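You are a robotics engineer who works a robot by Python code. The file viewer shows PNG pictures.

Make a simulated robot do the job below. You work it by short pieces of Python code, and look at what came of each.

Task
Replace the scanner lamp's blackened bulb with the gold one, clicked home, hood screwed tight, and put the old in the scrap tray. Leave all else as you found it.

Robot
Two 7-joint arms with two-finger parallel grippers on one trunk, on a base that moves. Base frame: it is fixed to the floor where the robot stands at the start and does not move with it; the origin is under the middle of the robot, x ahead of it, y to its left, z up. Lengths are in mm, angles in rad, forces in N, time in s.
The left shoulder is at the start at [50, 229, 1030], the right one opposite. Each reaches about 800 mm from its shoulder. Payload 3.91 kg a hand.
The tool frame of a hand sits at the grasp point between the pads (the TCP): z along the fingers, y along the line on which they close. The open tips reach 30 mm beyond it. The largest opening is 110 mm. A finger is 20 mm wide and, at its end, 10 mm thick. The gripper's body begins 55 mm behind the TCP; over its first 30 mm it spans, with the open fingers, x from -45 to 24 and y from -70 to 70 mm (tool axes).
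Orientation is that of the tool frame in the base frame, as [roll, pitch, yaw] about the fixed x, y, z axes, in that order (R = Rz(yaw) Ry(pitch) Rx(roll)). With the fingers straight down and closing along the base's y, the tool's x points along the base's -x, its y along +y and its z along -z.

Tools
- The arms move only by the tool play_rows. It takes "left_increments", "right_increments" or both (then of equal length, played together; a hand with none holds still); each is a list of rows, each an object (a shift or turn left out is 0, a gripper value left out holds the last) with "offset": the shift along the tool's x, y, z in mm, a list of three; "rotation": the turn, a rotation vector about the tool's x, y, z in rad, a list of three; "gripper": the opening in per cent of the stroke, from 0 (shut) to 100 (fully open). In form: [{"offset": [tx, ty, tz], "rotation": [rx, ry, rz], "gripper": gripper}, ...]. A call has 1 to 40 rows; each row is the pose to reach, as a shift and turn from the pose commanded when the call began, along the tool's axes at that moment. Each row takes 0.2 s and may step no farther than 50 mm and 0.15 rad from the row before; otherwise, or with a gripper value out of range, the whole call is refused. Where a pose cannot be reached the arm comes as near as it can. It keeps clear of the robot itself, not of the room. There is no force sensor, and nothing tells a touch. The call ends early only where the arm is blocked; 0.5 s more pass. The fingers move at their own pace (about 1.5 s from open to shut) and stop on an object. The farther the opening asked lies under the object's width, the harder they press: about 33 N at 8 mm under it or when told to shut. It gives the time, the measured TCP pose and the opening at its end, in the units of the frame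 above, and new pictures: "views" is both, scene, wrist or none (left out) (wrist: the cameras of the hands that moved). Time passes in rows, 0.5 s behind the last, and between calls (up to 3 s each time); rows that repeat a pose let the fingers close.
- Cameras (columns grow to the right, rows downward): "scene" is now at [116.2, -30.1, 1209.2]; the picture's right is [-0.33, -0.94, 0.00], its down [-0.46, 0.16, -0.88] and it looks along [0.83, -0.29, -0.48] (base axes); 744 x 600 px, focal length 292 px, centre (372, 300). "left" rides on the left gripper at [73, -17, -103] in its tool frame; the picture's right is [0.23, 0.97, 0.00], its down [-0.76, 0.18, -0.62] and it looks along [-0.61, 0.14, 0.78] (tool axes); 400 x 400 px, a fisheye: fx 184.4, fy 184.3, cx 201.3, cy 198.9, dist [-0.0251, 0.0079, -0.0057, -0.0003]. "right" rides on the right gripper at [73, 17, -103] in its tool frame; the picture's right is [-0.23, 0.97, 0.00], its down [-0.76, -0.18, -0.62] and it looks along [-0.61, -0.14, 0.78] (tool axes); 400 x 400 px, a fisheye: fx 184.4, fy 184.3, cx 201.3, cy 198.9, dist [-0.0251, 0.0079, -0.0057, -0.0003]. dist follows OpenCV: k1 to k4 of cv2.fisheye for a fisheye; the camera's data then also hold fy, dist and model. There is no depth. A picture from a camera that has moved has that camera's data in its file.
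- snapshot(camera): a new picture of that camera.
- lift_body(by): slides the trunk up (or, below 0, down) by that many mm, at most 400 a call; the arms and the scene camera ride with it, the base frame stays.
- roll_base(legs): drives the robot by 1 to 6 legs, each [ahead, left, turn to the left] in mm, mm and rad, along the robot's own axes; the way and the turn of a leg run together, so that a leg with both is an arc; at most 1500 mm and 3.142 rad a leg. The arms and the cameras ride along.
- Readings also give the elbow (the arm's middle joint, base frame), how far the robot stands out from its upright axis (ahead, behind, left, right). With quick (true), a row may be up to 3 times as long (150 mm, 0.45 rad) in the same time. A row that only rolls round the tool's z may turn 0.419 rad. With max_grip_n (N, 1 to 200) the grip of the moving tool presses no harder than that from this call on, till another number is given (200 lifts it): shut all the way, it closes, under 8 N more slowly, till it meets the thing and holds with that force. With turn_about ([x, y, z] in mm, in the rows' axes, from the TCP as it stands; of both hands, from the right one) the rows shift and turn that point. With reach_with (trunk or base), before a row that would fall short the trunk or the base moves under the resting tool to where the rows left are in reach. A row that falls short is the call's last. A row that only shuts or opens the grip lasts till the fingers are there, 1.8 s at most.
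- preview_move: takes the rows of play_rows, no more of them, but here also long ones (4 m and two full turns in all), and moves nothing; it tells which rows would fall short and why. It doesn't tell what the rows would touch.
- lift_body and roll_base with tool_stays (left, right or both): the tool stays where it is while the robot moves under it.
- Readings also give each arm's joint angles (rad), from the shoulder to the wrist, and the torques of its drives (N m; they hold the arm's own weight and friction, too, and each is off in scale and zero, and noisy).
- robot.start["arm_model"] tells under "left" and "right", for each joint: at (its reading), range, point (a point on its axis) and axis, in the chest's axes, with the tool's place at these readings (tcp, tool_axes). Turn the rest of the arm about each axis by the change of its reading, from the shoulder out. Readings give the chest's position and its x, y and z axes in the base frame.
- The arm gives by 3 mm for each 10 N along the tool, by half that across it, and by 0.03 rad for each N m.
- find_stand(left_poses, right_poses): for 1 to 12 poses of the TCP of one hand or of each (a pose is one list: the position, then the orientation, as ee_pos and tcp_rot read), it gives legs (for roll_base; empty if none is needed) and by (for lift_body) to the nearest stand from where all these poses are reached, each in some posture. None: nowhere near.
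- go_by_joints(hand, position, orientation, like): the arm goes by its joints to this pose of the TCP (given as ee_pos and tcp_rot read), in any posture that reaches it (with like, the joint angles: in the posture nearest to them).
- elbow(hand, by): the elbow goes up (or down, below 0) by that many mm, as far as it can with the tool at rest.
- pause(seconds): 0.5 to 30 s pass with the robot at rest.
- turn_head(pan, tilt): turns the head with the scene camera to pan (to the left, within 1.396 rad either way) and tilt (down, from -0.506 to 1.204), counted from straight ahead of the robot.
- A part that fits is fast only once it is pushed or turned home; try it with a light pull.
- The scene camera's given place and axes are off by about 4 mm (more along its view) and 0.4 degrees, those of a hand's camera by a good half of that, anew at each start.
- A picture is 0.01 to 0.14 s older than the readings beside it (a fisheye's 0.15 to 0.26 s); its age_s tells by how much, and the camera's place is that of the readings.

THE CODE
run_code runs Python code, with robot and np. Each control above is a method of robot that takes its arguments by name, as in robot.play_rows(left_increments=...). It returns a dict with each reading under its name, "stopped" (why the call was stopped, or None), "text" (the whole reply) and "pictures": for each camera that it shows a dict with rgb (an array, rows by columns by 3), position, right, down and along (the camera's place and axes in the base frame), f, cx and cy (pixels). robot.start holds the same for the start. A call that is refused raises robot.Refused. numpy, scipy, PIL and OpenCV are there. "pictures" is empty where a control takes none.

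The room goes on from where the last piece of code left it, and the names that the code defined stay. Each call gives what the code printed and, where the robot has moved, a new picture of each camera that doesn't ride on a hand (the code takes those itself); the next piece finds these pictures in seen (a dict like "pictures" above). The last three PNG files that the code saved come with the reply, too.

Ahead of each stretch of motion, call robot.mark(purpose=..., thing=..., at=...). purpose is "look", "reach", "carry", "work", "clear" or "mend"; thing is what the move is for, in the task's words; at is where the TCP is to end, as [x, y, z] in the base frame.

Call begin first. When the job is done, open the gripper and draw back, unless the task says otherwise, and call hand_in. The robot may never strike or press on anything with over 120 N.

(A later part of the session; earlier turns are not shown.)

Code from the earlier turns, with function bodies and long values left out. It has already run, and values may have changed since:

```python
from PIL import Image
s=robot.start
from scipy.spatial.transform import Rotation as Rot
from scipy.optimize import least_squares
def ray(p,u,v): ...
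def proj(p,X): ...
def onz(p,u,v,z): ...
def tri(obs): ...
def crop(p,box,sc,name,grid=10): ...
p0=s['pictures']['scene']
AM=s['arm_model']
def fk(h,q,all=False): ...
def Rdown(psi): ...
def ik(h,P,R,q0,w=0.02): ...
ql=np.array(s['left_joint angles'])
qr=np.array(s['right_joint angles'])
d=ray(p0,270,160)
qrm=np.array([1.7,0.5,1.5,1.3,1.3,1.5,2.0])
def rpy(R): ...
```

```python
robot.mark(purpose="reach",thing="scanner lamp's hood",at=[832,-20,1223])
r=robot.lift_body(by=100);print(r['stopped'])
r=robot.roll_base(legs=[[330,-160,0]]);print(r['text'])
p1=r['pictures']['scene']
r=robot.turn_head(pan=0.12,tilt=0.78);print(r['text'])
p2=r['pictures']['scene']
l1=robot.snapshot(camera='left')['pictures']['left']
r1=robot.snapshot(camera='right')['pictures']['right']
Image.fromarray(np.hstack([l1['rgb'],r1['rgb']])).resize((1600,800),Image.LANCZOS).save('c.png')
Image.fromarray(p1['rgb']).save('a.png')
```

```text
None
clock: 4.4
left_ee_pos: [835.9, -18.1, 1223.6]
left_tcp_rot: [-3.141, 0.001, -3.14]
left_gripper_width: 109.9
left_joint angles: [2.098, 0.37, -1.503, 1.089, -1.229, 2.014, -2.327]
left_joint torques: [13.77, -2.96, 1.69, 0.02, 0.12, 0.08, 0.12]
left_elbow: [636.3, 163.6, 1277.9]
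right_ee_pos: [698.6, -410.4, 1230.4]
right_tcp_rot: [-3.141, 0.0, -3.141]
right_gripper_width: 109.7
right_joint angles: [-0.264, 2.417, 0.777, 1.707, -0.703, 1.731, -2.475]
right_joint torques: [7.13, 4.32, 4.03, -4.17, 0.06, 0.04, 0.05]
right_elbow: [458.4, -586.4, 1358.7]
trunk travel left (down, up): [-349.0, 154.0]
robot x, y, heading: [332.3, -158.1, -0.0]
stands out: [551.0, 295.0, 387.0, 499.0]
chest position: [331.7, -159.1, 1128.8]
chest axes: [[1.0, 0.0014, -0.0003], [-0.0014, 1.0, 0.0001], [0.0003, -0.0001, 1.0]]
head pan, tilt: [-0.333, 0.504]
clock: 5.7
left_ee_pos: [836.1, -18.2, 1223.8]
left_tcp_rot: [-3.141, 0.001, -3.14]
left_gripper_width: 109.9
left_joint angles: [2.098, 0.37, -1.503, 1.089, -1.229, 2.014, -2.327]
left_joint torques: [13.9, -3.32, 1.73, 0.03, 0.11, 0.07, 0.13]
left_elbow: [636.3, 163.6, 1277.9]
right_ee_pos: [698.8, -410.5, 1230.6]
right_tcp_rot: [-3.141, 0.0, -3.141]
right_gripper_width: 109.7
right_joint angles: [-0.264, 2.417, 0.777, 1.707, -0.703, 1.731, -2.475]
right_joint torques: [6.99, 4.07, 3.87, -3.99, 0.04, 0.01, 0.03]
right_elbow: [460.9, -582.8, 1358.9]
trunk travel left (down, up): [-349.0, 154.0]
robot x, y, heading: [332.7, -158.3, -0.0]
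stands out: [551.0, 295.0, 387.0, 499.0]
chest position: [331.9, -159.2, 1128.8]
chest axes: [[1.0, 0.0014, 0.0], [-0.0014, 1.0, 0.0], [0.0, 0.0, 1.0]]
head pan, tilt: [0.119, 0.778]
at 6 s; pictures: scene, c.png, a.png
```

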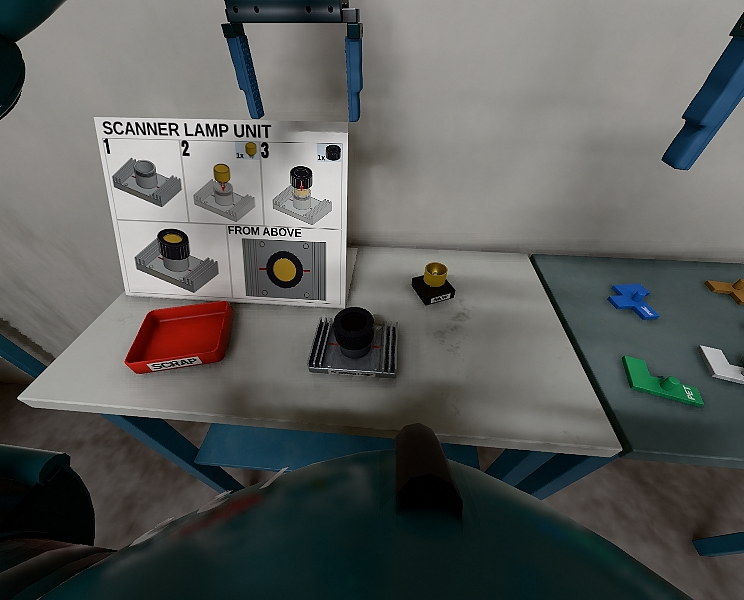

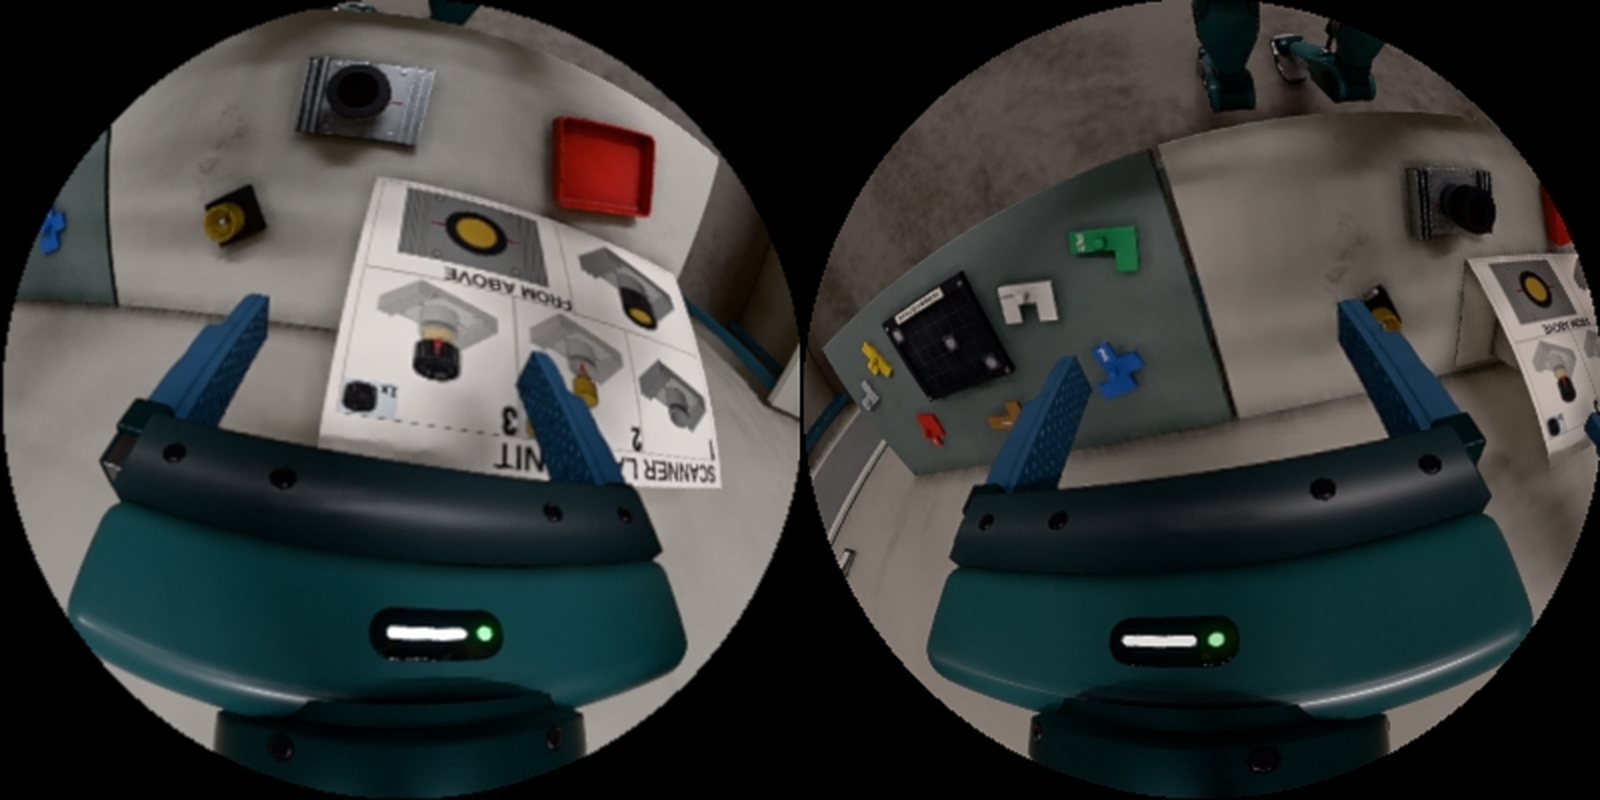

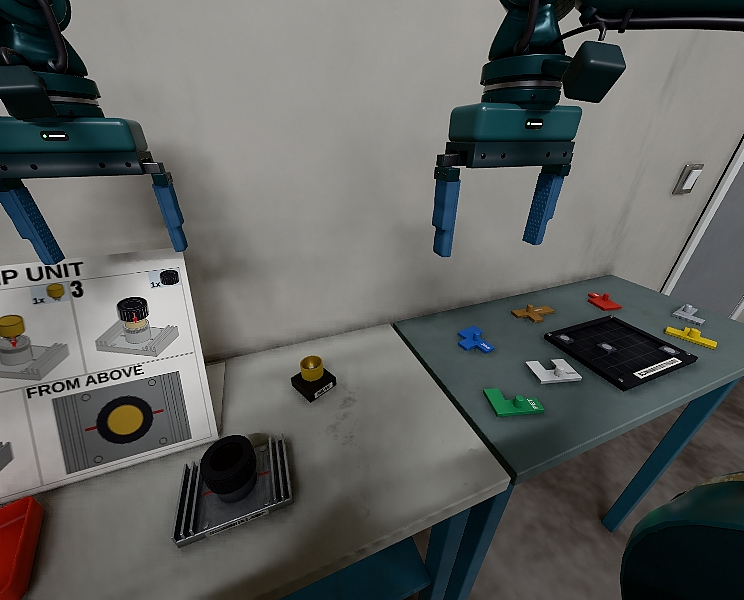

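```python
def gam(p,g=0.55):
    q=dict(p);q['rgb']=(255*(p['rgb']/255.)**g).astype(np.uint8);return q
crop(p2,(170,130,350,240),8,'a.png',grid=0)
crop(gam(p1),(165,420,305,555),9,'b.png')
A=crop(gam(p1),(280,345,345,410),10,None);B=crop(gam(p2),(400,250,465,315),10,None);C=crop(gam(l1),(85,80,150,145),10,None)
Image.fromarray(np.hstack([np.array(x) for x in (A,B,C)])).save('c.png')
```

```text
at 6 s; pictures: a.png, b.png, c.png
```

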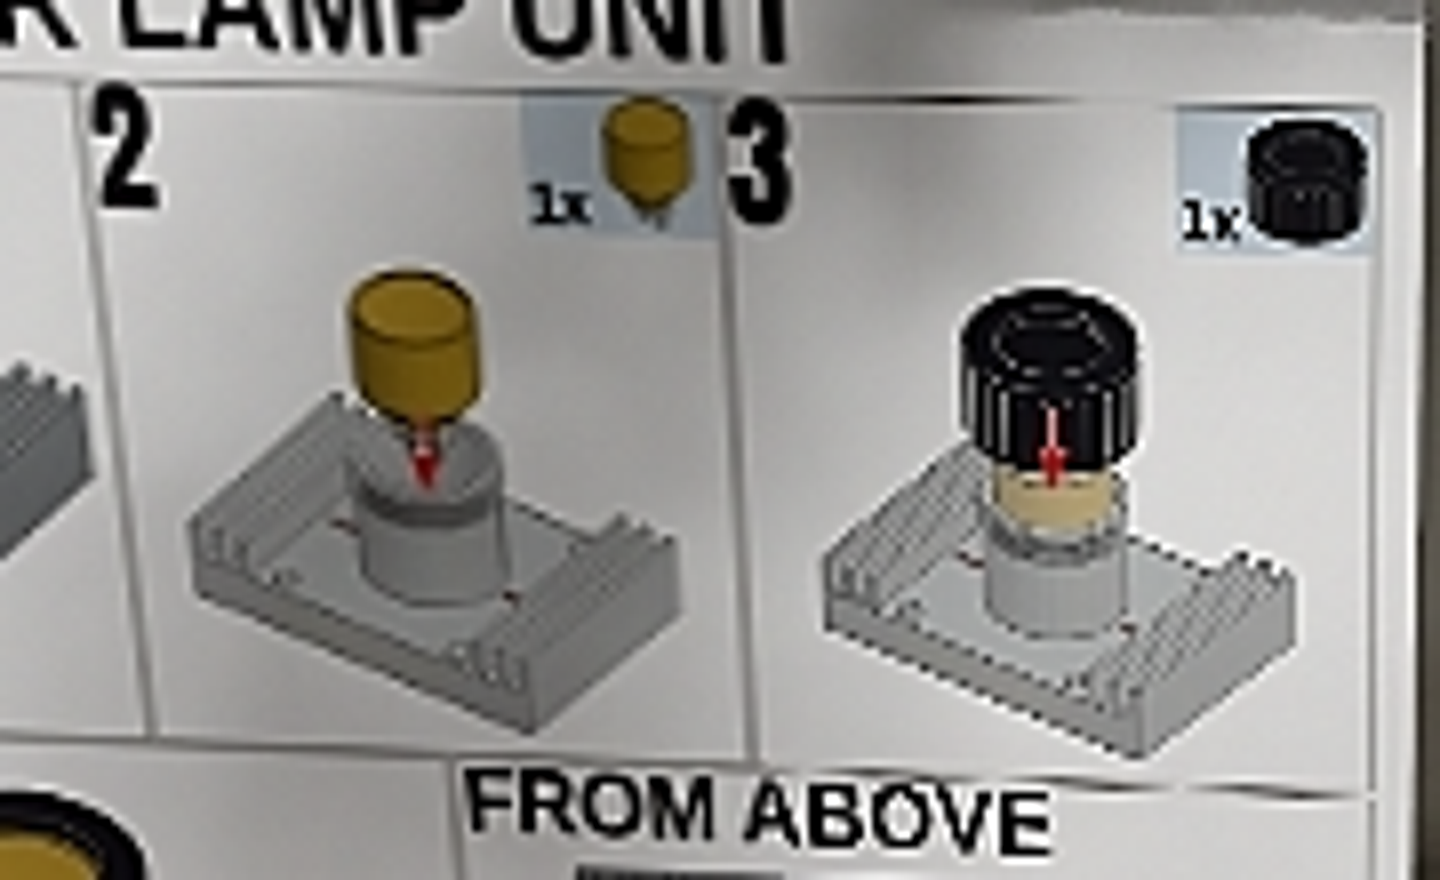

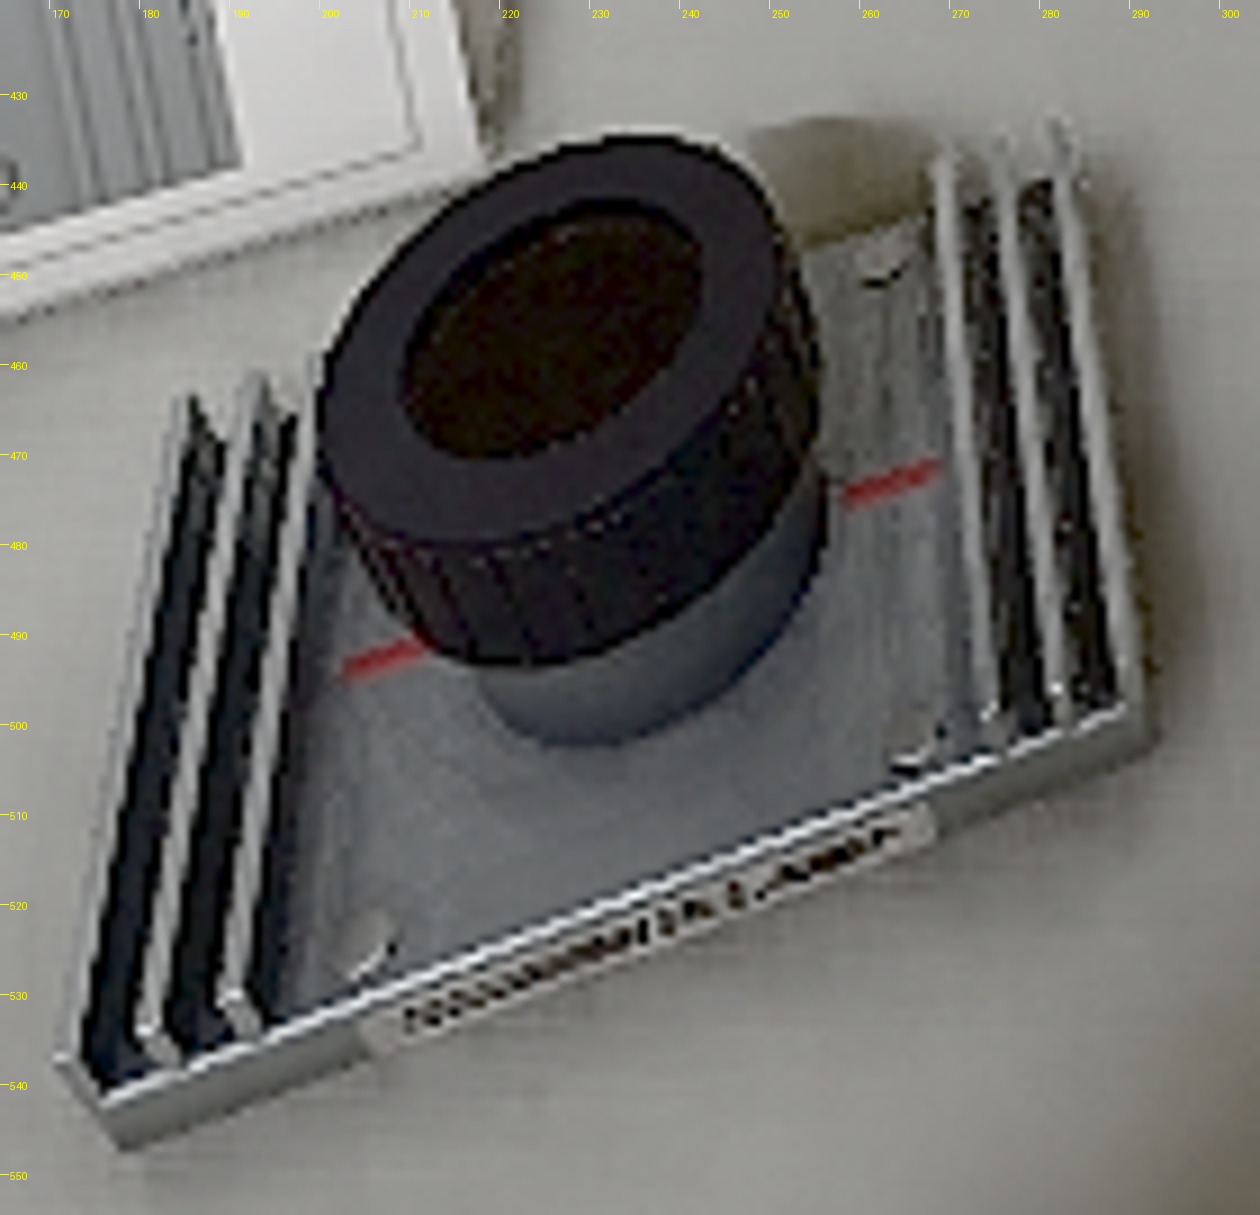

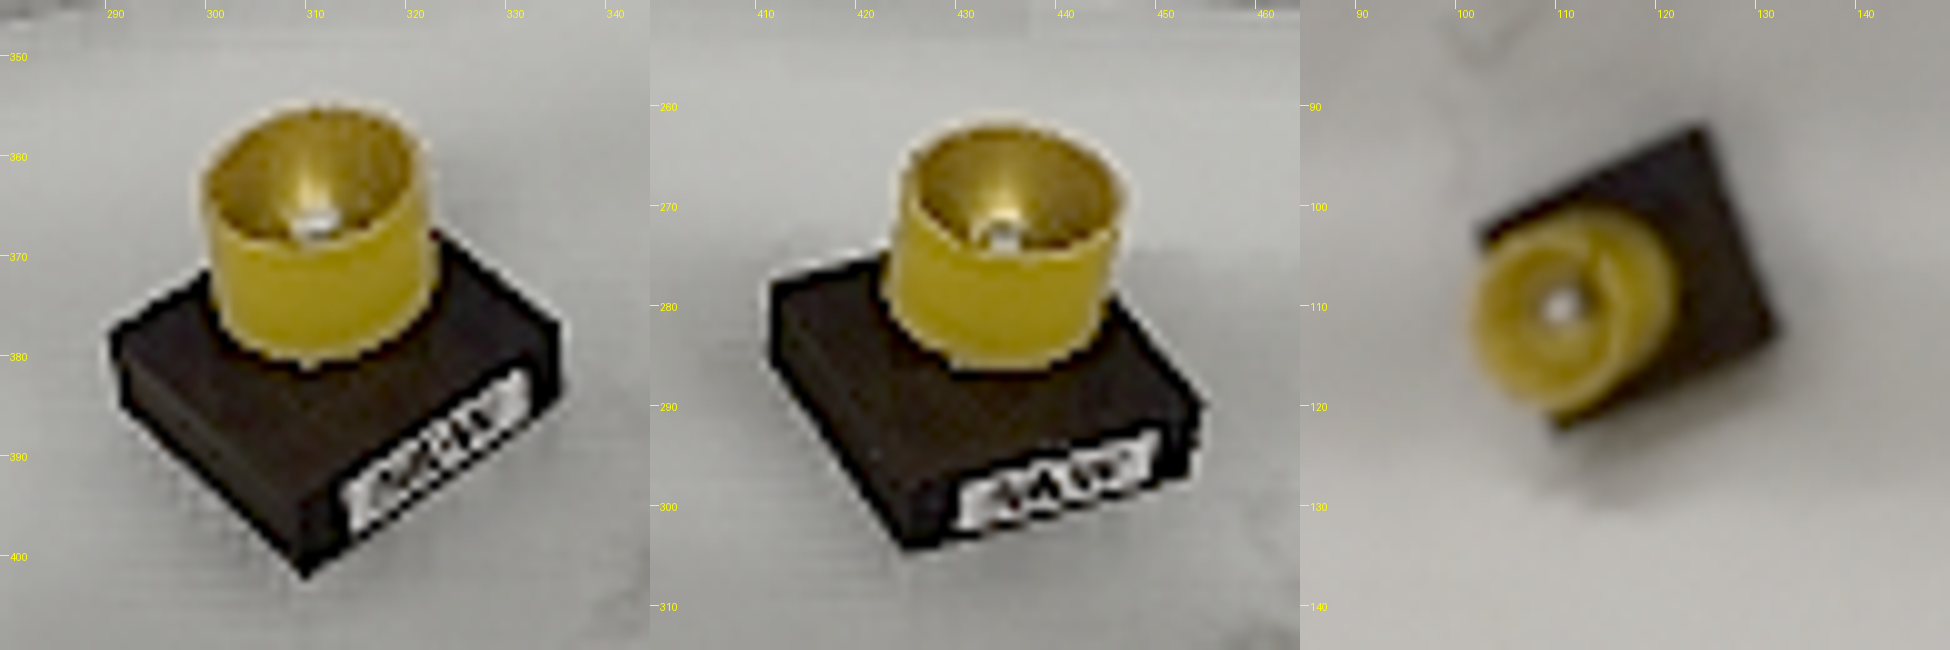

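```python
crop(gam(p2),(300,298,405,385),12,'a.png')
crop(gam(l1),(140,18,225,85),14,'b.png')
crop(gam(r1),(295,75,355,130),16,'c.png')
```

```text
at 6 s; pictures: a.png, b.png, c.png
```

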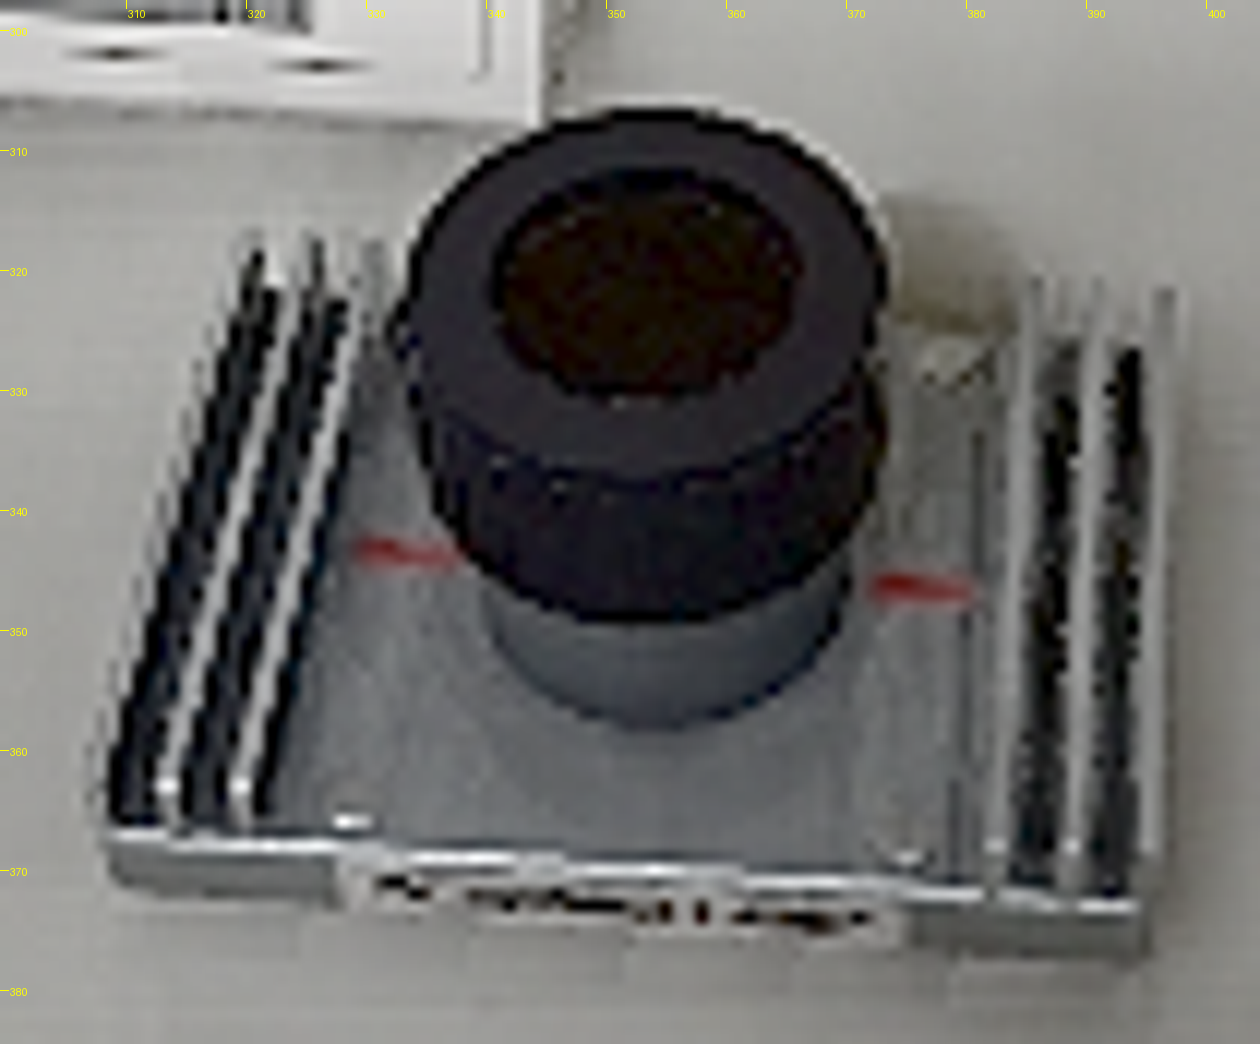

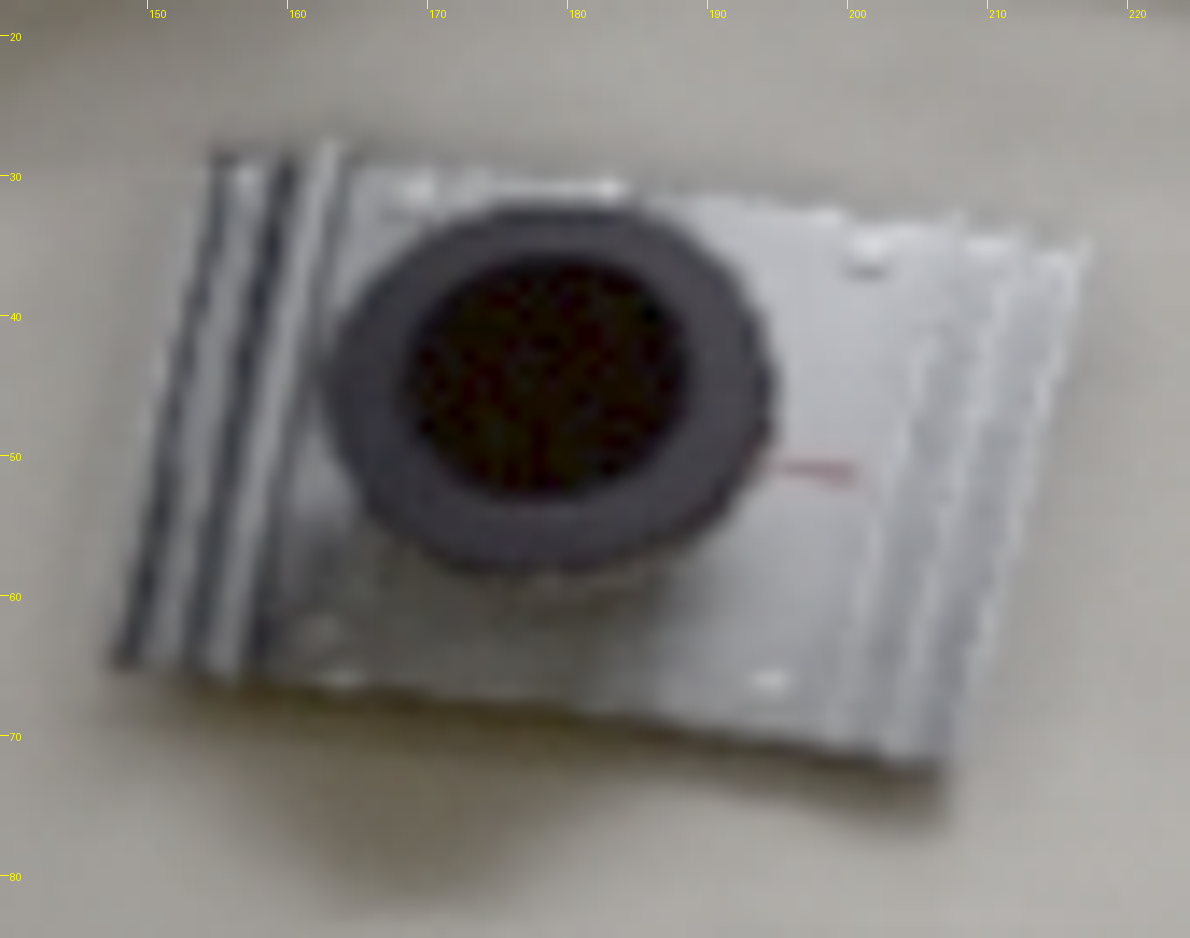

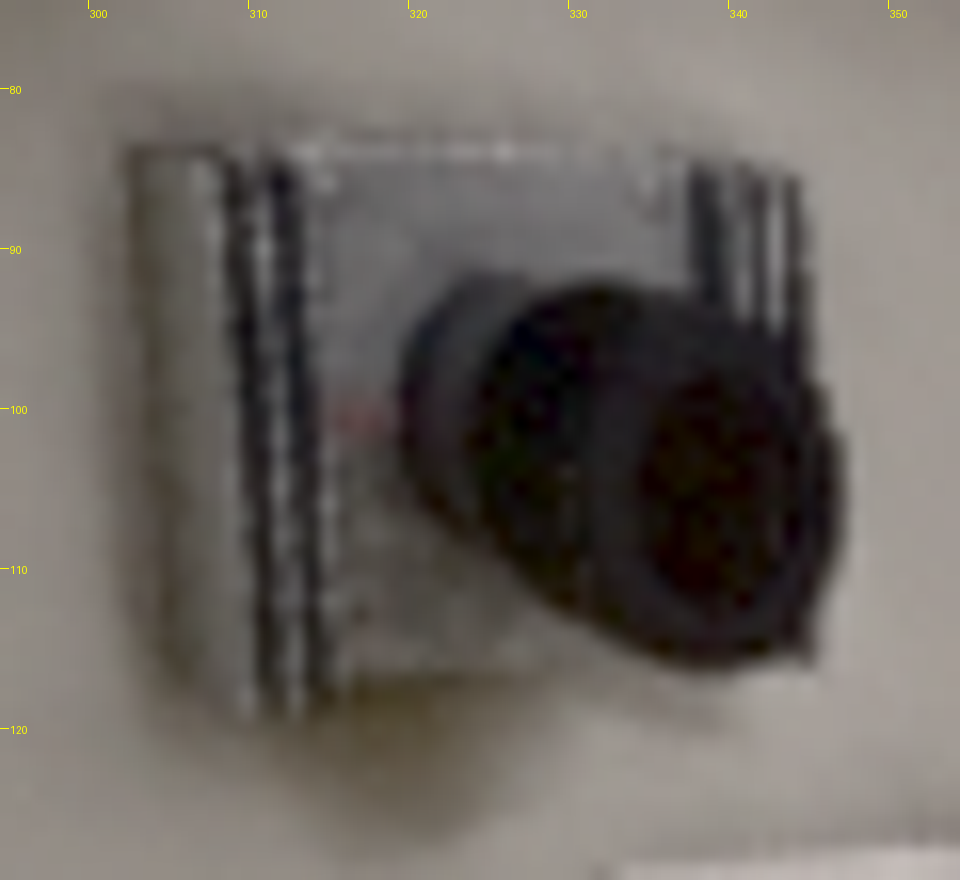

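```python
print('hoodtop',tri([(p2,353.3,320.7),(p1,225.8,455.8),(l1,178.6,44.3),(r1,338.8,105.3),(p0,307.8,265.3)]))
print('hoodtop',tri([(p2,353.3,320.7),(l1,178.6,44.3)]),tri([(r1,338.8,105.3),(l1,178.6,44.3)]))
print('redL',tri([(p2,329,343.2),(p1,202.8,494.2),(l1,201,51.4)]))
print('redR',tri([(p2,380.5,346.8),(p1,269,471.2),(r1,315,100.5)]))
print('bulbtop',tri([(p2,435.7,267.9),(p1,310.8,361.8),(l1,108.8,112),(p0,346.3,244.7)]))
for z in (912,):
  a=onz(p1,202.8,494.2,z);b=onz(p1,269,471.2,z);print(a,b,np.arctan2(-(a-b)[0],(a-b)[1]))
  a=onz(p2,329,343.2,z);b=onz(p2,380.5,346.8,z);print(a,b,np.arctan2(-(a-b)[0],(a-b)[1]))
  a=onz(p1,176,542,z);b=onz(p1,289,498,z);print(a,b,np.arctan2(-(a-b)[0],(a-b)[1]))
print([onz(p2,u,v,968).round(1) for u,v in [(333.3,322),(373.5,321),(353.5,306.3),(353.5,337)]])
print('stand',[onz(p2,u,v,920).round(1) for u,v in [(411.5,277.8),(424.7,297.5),(454.3,289.5)]],[onz(l1,u,v,920).round(1) for u,v in [(124.7,91.5),(132.5,112.5),(102,103),(110,122.7)]])
print('tray',[onz(p2,u,v,930).round(1) for u,v in [(124,360),(147,310),(232,300),(218,350)]])
```

```text
hoodtop (array([710.32 , -90.983, 974.042]), [array([0.5, 0.6]), array([-2.2,  1.6]), array([-0.8,  0.1]), array([-0.1,  0.4]), array([-0.1, -0.3])])
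hoodtop (array([710.287, -89.845, 975.036]), [array([-0.3,  0.1]), array([-0.3,  0. ])]) (array([709.711, -89.65 , 972.97 ]), [array([-0.,  0.]), array([ 0., -0.])])
redL (array([710.009, -50.985, 916.918]), [array([1. , 0.2]), array([-2.9,  1.4]), array([-0.8,  0.2])])
redR (array([ 708.421, -132.005,  924.701]), [array([ 1.4, -0.5]), array([-2.3,  0.8]), array([-0.4, -0.2])])
bulbtop (array([ 866.299, -215.254,  957.79 ]), [array([1.5, 0.3]), array([-1. ,  0.7]), array([-0. ,  0.3]), array([-0.3, -0.3])])
[714.    -52.491 912.   ] [ 717.222 -133.118  912.   ] 0.03993902297164095
[713.732 -48.082 912.   ] [ 716.582 -129.361  912.   ] 0.03504866166292665
[667.927 -31.791 912.   ] [ 673.592 -155.752  912.   ] 0.04566630724323229
[array([710.7, -61. , 968. ]), array([ 719.5, -117.8,  968. ]), array([745. , -84.5, 968. ]), array([687.4, -94.1, 968. ])]
stand [array([ 879.5, -172.7,  920. ]), array([ 827.7, -197.5,  920. ]), array([ 855.6, -251.8,  920. ])] [array([ 823.2, -196.7,  920. ]), array([ 872.1, -171.5,  920. ]), array([ 854.3, -254.1,  920. ]), array([ 903.3, -228.8,  920. ])]
tray [array([636.4, 230.9, 930. ]), array([731.3, 263.6, 930. ]), array([771. , 133.8, 930. ]), array([668.9, 106.2, 930. ])]
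at 6 s; pictures: none, as the robot has not moved
```

```python
print('signtop',tri([(p2,349,122),(p1,183,252),(l1,160,223)]))
from scipy.interpolate import CubicSpline
def meas(r,h='left'):
    return np.array(r[h+'_ee_pos'],float),Rot.from_euler('xyz',r[h+'_tcp_rot']).as_matrix()
def psi_of(R): 
    M=R@np.diag([-1.,1,-1]);return np.arctan2(M[1,0],M[0,0])
last=r
CP,CR=meas(r);CPSI=0.0
def show(r):
    P,R=meas(r)
    print('t',r['clock'],'stop',r['stopped'],'P',P,'psi %.3f'%psi_of(R),'z',R[:,2],'w',r['left_gripper_width'],'\n  q',r['left_joint angles'],'tau',r['left_joint torques'],'cmd',CP.round(1),round(CPSI,3))
def mkrows(poses):
    rows=[]
    for P,psi,g in poses:
        R=Rdown(psi)
        off=CR.T@(np.array(P,float)-CP)
        # turn = the roll about the tool's z, composed with any small tilt correction
        rv=Rot.from_matrix(CR.T@R).as_rotvec()
        if np.hypot(rv[0],rv[1])<1e-6 or abs(psi-CPSI)>2.5: rv=np.array([0,0,-(psi-CPSI)])
        row={'offset':[float(x) for x in off],'rotation':[float(x) for x in rv]}
        if g is not None: row['gripper']=float(g)
        rows.append(row)
    return rows
def play(poses,views='wrist',**kw):
    global CP,CR,CPSI,last
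    r=robot.play_rows(left_increments=mkrows(poses),views=views,**kw)
    last=r
    if r['stopped'] is None:
        CP=np.array(poses[-1][0],float);CPSI=poses[-1][1];CR=Rdown(CPSI)
    else:
        print('STOPPED',r['text'])
    show(r)
    return r
def path(pts,psi1=None,g=None,vmax=40,wmax=0.14,nmin=2,turn=(0,1),gat=0):
    # eased path from the commanded pose through pts
    pts=np.array([CP]+[np.array(p,float) for p in pts]);psi1=CPSI if psi1 is None else psi1
    d=np.r_[0,np.cumsum(np.maximum(np.linalg.norm(np.diff(pts,axis=0),axis=1),1e-6))]
    from scipy.interpolate import PchipInterpolator
    sp=PchipInterpolator(d/d[-1],pts)
    for n in range(nmin,41):
        t=np.arange(n+1)/n;u=0.5*t+0.5*(3*t**2-2*t**3)
        X=sp(u);a=CPSI+(psi1-CPSI)*np.clip((u-turn[0])/(turn[1]-turn[0]),0,1)
        if np.linalg.norm(np.diff(X,axis=0),axis=1).max()<=vmax and np.abs(np.diff(a)).max()<=wmax: break
    return [(X[i],a[i],g if u[i]>=gat else None) for i in range(1,n+1)]
ps=path([(710,-90,1025)],psi1=-0.9,g=75)
print(len(ps),robot.preview_move(left_increments=mkrows(ps))['text'])
robot.mark(purpose="reach",thing="scanner lamp's hood",at=[710,-90,1025])
r=play(ps)
l2=robot.snapshot(camera='left')['pictures']['left']
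crop(gam(l2,.7),(0,0,400,400),3,'a.png',grid=20)
```

```text
signtop (array([ 950.592,  -51.741, 1158.45 ]), [array([0.1, 3. ]), array([-2.1, -1.9]), array([-1.5,  0.4])])
8 every row is in reach
t 7.8 stop None P [ 711.9  -90.8 1028.9] psi -0.900 z [ 0.004  0.003 -1.   ] w 82.9 
  q [1.923, 0.504, -1.667, 1.951, -1.262, 1.531, -2.618] tau [11.61, -2.39, 2.54, -0.42, 0.16, 0.15, 0.09] cmd [ 710.  -90. 1025.] -0.9
at 8 s; pictures: scene, a.png
```

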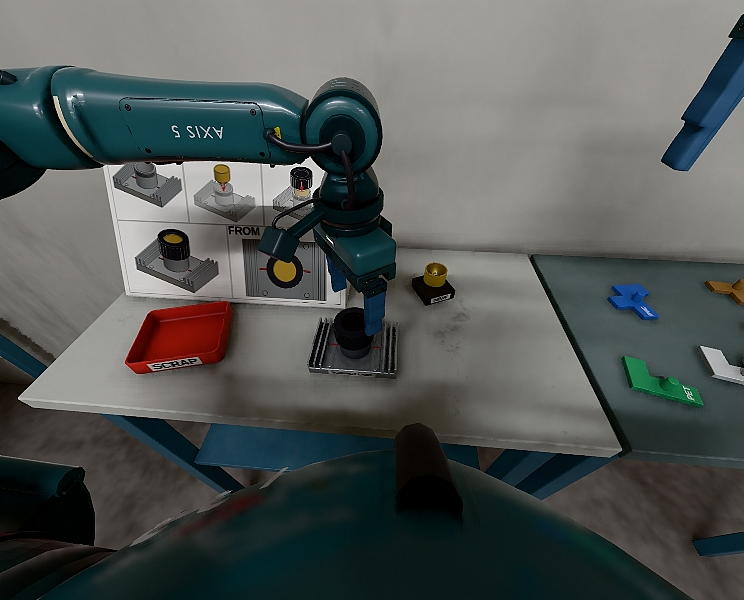

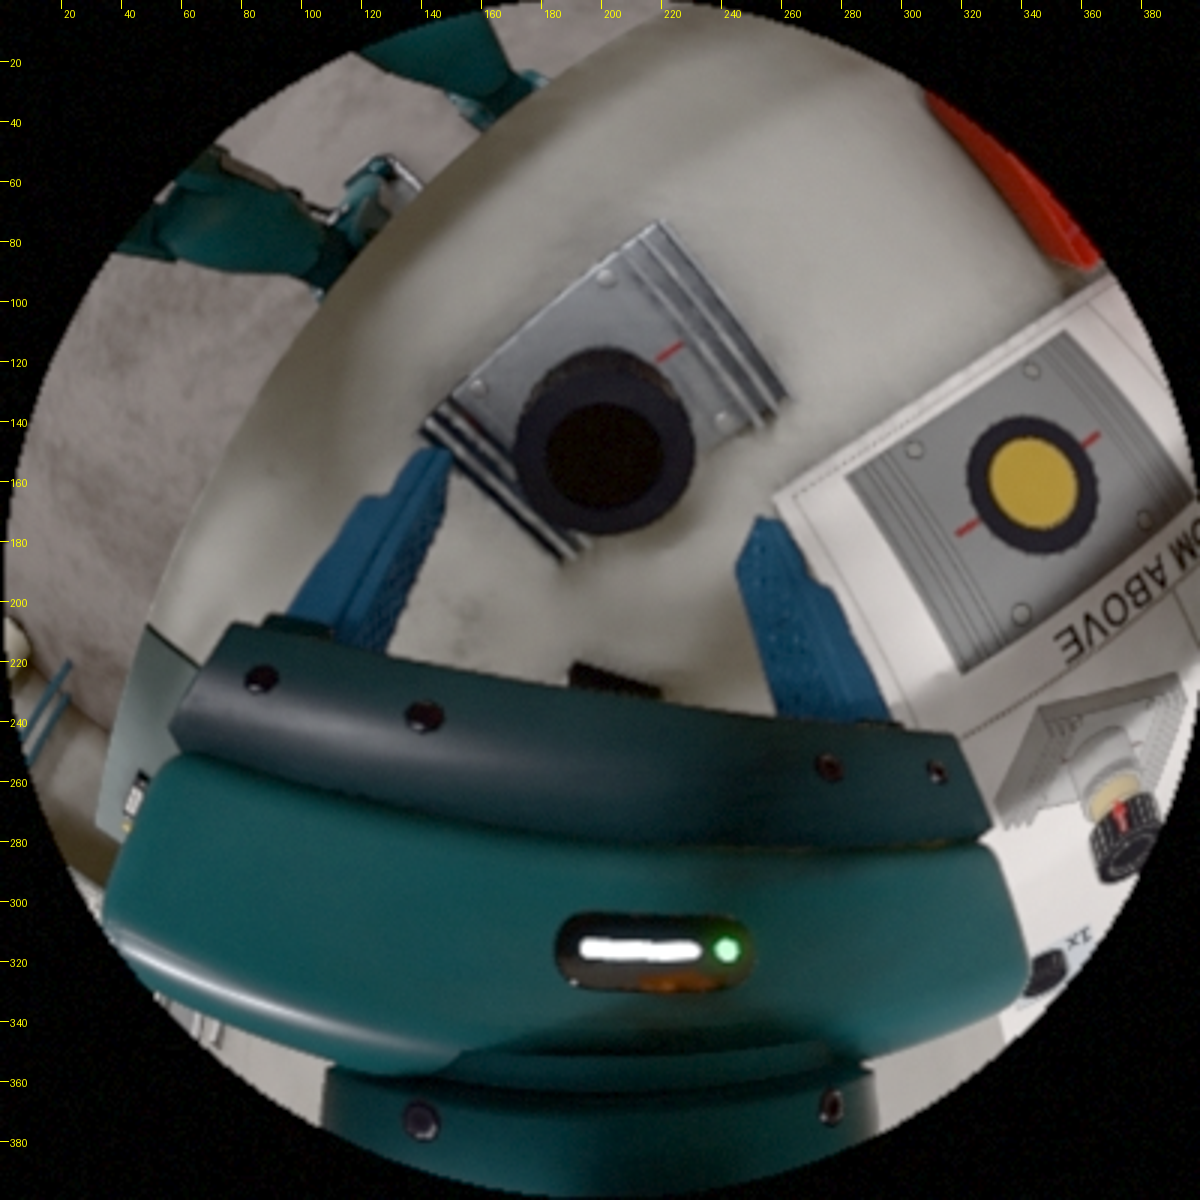

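```python
r=robot.snapshot(camera='left');print(r['text']);l2=r['pictures']['left'];print({k:v for k,v in l2.items() if k!='rgb'})
from scipy.ndimage import map_coordinates,gaussian_filter
def circ(c,rad,n=90,a0=0,a1=2*np.pi):
    a=np.linspace(a0,a1,n,endpoint=False);return np.stack([c[0]+rad*np.cos(a),c[1]+rad*np.sin(a),c[2]+0*a],1)
def over(p,box,sc,curves,name,g=0.6,grid=10):
    from PIL import ImageDraw
    im=crop(gam(p,g),box,sc,None,grid);d=ImageDraw.Draw(im)
    cols=[(0,255,0),(255,0,255),(0,255,255),(255,128,0),(255,255,255),(255,0,0)]
    for i,c in enumerate(curves):
        for u,v in proj(p,c):
            X=(u-box[0]+.5)*sc;Y=(v-box[1]+.5)*sc;d.ellipse([X-1.5,Y-1.5,X+1.5,Y+1.5],fill=cols[i%6])
    if name: im.save(name)
    return im
P,R=meas(r) if 'left_ee_pos' in r else meas(last)
w=82.5
tips=np.array([P+R@np.array([x,y,30]) for x in np.linspace(-10,10,5) for y in (-w/2,w/2)])
over(l2,(130,100,270,210),10,[circ((710,-90,974),28),circ((710,-90,974),18),circ((710,-90,944),28),tips],'a.png')
```

```text
taken
{'position': array([ 652.6,  -44.2, 1132.7]), 'right': array([0.621, 0.784, 0.004]), 'down': array([ 0.61 , -0.486,  0.626]), 'along': array([ 0.493, -0.386, -0.78 ]), 'f': 184.4, 'cx': 201.3, 'cy': 198.9, 'fy': 184.3, 'dist': array([-0.025,  0.008, -0.006, -0.   ]), 'model': 'fisheye', 'age_s': 0.175}
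at 8 s; pictures: a.png
```

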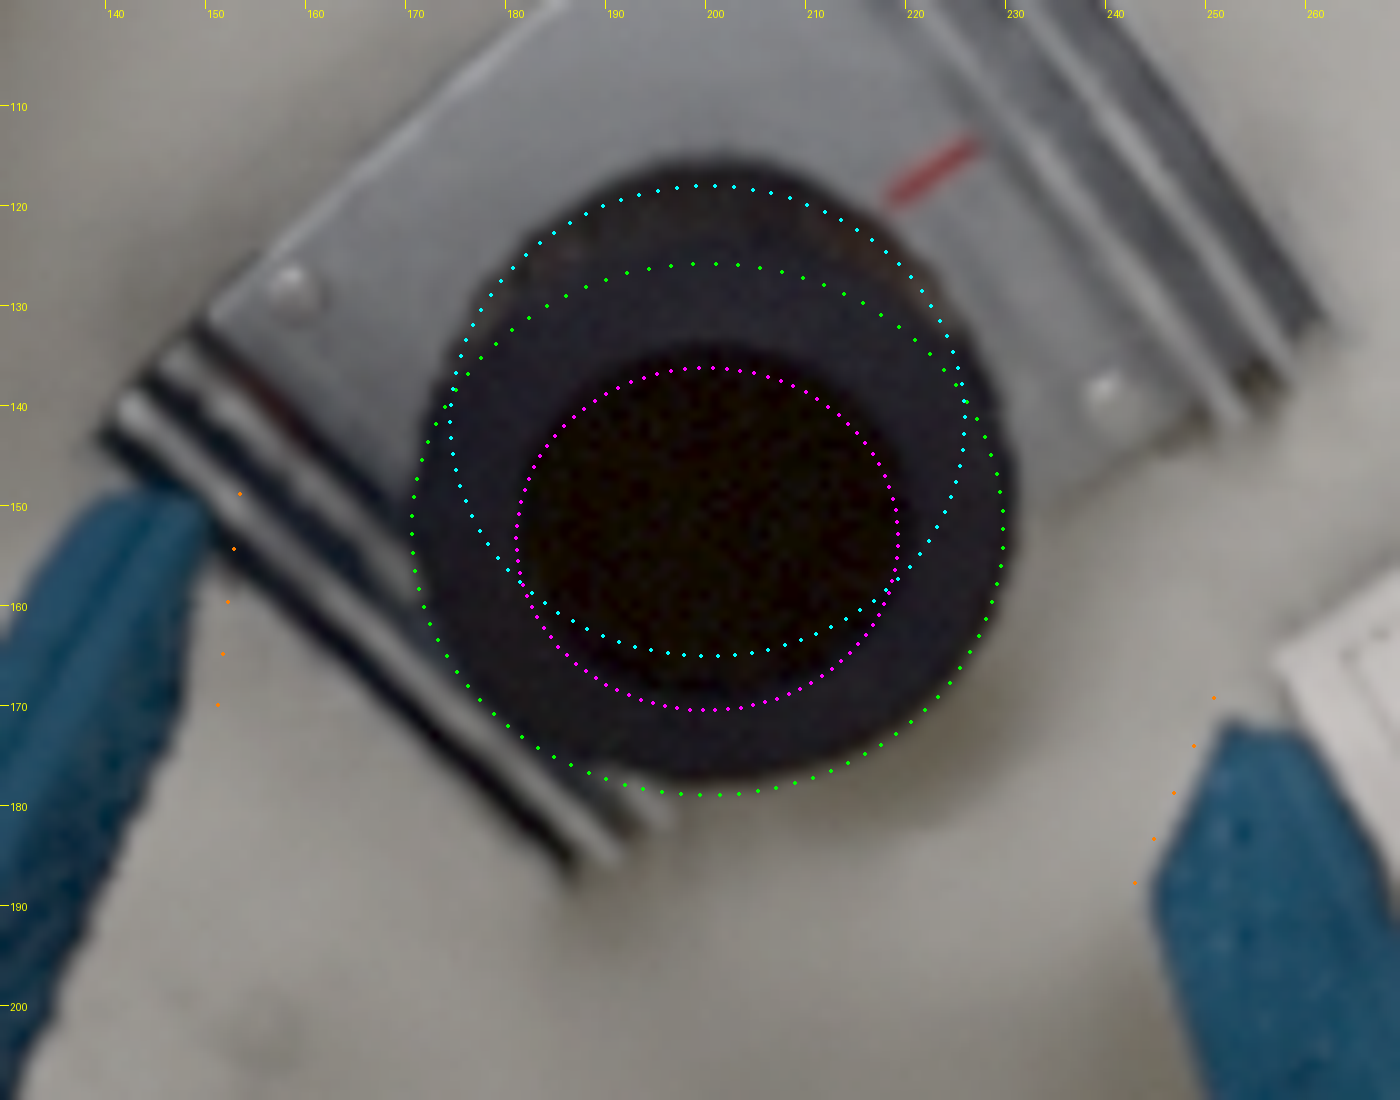

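```python
def tool_from_cam(p):
    Rc=np.stack([p['right'],p['down'],p['along']],1)
    return p['position'],Rc
# camera in tool, from readings that came with pictures
pp=last['pictures']['left'];P,R=meas(last)
TC=R.T@(pp['position']-P);RC=R.T@np.stack([pp['right'],pp['down'],pp['along']],1)
print(TC,RC)
P,R=meas(s);print(R.T@(s_left['position']-P))
def tcp(p):
    R=np.stack([p['right'],p['down'],p['along']],1)@RC.T
    U,_,V=np.linalg.svd(R);R=U@V
    return p['position']-R@TC,R
print(tcp(l2),psi_of(tcp(l2)[1]))
def avgshot(cam,n=6):
    ps=[robot.snapshot(camera=cam)['pictures'][cam] for i in range(n)]
    q=dict(ps[-1]);q['rgb']=np.mean([x['rgb'] for x in ps],0).round().astype(np.uint8);q['fl']=np.mean([x['rgb'] for x in ps],0)
    return q
l2=avgshot('left');print(l2['position'])
def edges(p,c,rad,sign=1,rng=3.0,n=120,a0=0,a1=2*np.pi,ch=None,thr=2):
    # edge points near a projected circle; sign=+1: brighter outside
    img=p.get('fl',p['rgb']).astype(float)
    g=img.mean(2) if ch is None else img@np.array(ch,float)
    a=proj(p,circ(c,rad,n,a0,a1));b=proj(p,circ(c,rad+.2,n,a0,a1))
    t=np.gradient(a,axis=0);nr=np.stack([t[:,1],-t[:,0]],1);nr/=np.linalg.norm(nr,axis=1)[:,None]
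    nr*=np.sign(((b-a)*nr).sum(1))[:,None]
    ss=np.arange(-rng,rng+.01,.1);out=[]
    for x,nn in zip(a,nr):
        pts=x+ss[:,None]*nn
        v=map_coordinates(g,[pts[:,1],pts[:,0]],order=3,prefilter=False)
        d=np.gradient(v,.1);d=d*sign if sign else np.abs(d);i=d.argmax()
        if 1<i<len(ss)-2 and d[i]>thr: out.append(pts[i])
    return np.array(out)
def fitc(obs,c,rad,fixz=True,fixr=False):
    def f(x):
        z=c[2] if fixz else x[2];rr=rad if fixr else x[3];o=[]
        for p,E in obs:
            W=np.array([onz(p,u,v,z) for u,v in E]);o.append(np.hypot(W[:,0]-x[0],W[:,1]-x[1])-rr)
        return np.concatenate(o)
    r=least_squares(f,[*c,rad],loss='soft_l1',f_scale=.3)
    return r.x.round(2),round(float(np.median(np.abs(r.fun))),2),len(r.fun)
E2=edges(l2,(708.5,-89,974),18.3,thr=1);E1=edges(l1,(710,-90,974),18.3,thr=1,rng=2);Ep=edges(p2,(711,-90,974),18.3,thr=1,rng=2);Er=edges(r1,(710,-90,974),18.3,thr=1,rng=2)
print(fitc([(l2,E2)],(710,-90,974),18),fitc([(l1,E1)],(710,-90,974),18),fitc([(p2,Ep)],(710,-90,974),18),fitc([(r1,Er)],(710,-90,974),18))
print(fitc([(l2,E2),(l1,E1)],(710,-90,974),18,fixz=False))
Eo=edges(l2,(708.5,-89,974),28.3,a0=-2.6,a1=0.8);print(fitc([(l2,Eo)],(710,-90,974),28))
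for z in (940,944,948):
    Eb=edges(l2,(708.5,-89,944),28.6,a0=1.2,a1=3.3);print(fitc([(l2,Eb)],(710,-90,z),28))
crop(gam(l2),(130,65,270,195),9,'a.png')
```

```text
[  73.372  -16.977 -103.879] [[ 0.228 -0.76  -0.609]
 [ 0.974  0.178  0.143]
 [-0.    -0.625  0.78 ]]
[  72.185  -18.005 -104.362]
(array([ 711.9,  -90.8, 1028.9]), array([[-0.622,  0.783,  0.004],
       [ 0.783,  0.622,  0.003],
       [ 0.   ,  0.005, -1.   ]])) -0.8995926535897932
[ 652.6  -44.2 1132.7]
(array([709.07, -88.43, 973.95,  18.78]), 0.09, 120) (array([710.23, -89.72, 973.43,  18.8 ]), 0.13, 120) (array([710.9 , -90.01, 974.04,  18.43]), 0.23, 120) (array([709.53, -86.94, 971.64,  18.96]), 0.29, 90)
(array([709.87, -89.58, 971.45,  19.  ]), 0.34, 240)
(array([709.17, -88.92, 971.73,  28.82]), 0.22, 106)
(array([709.11, -88.03, 942.29,  28.2 ]), 0.39, 120)
(array([707.94, -87.13, 944.14,  27.61]), 0.38, 120)
(array([706.76, -86.22, 948.  ,  27.03]), 0.38, 120)
at 8 s; pictures: a.png
```

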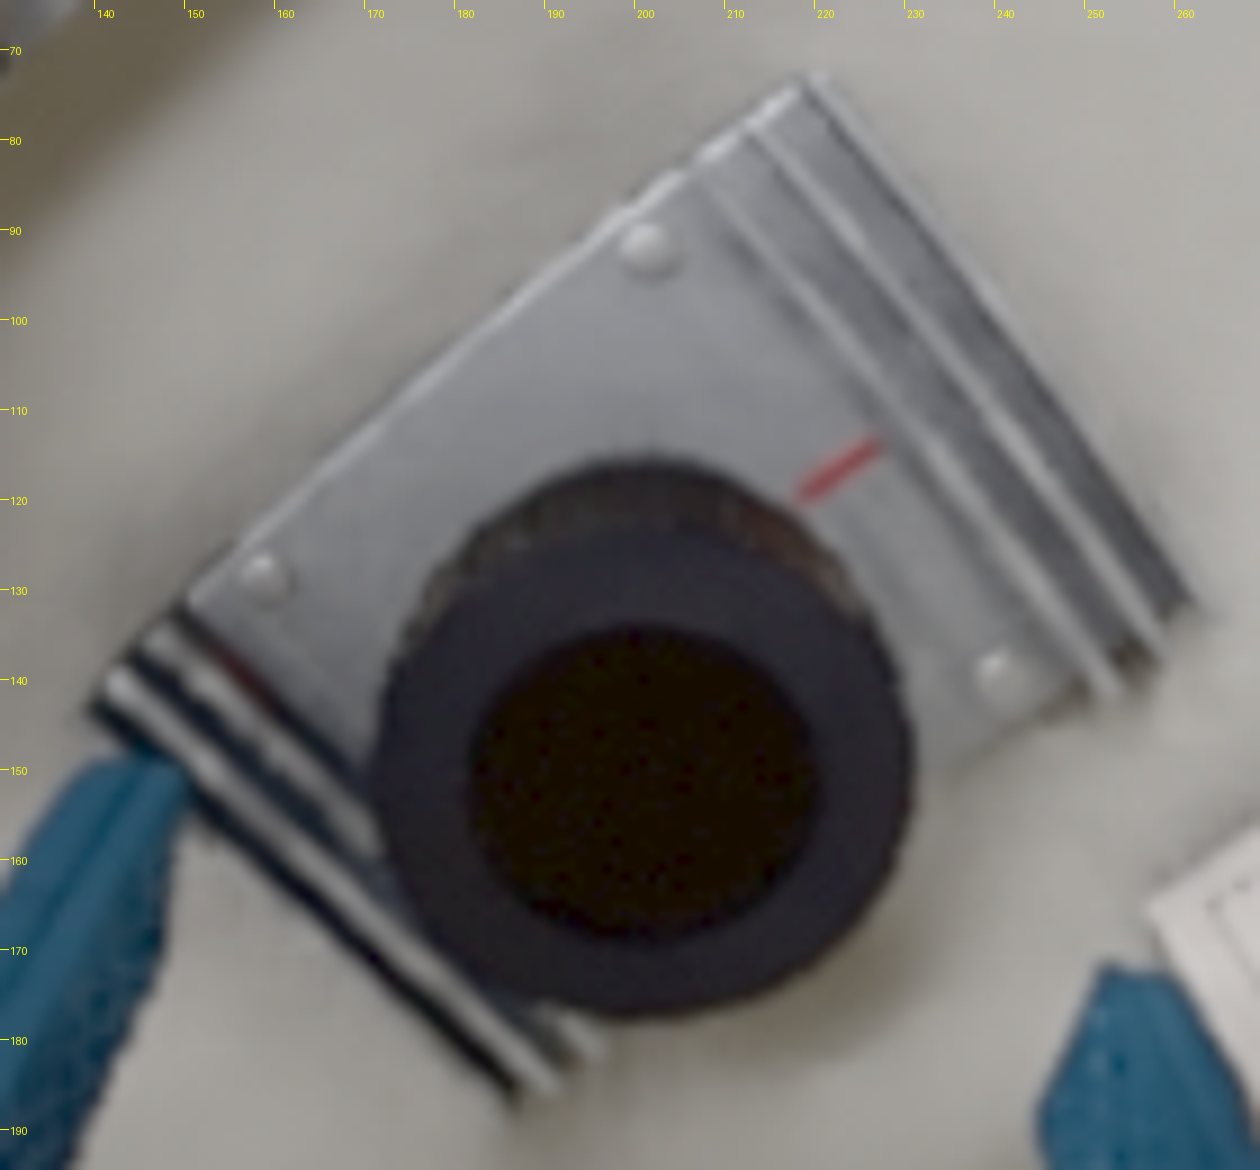

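```python
CP,_=meas(last)
LC=np.array([709.6,-89.0])
robot.mark(purpose="reach",thing="scanner lamp's hood",at=[*LC,975])
ps=path([(*LC,975)],vmax=20)
r=play(ps+[(ps[-1][0],CPSI,0)],views='wrist')
l3=r['pictures']['left']
crop(gam(l3,.7),(80,40,320,260),5,'a.png',grid=20)
```

```text
t 10.1 stop None P [710.3 -87.4 972.3] psi -0.896 z [ 0.002  0.004 -1.   ] w 56.7 
  q [1.822, 0.511, -1.737, 1.998, -1.391, 1.449, -2.581] tau [12.13, -3.66, 3.03, 1.07, 0.64, 0.05, 0.12] cmd [709.6 -89.  975. ] -0.9
at 10 s; pictures: scene, a.png
```

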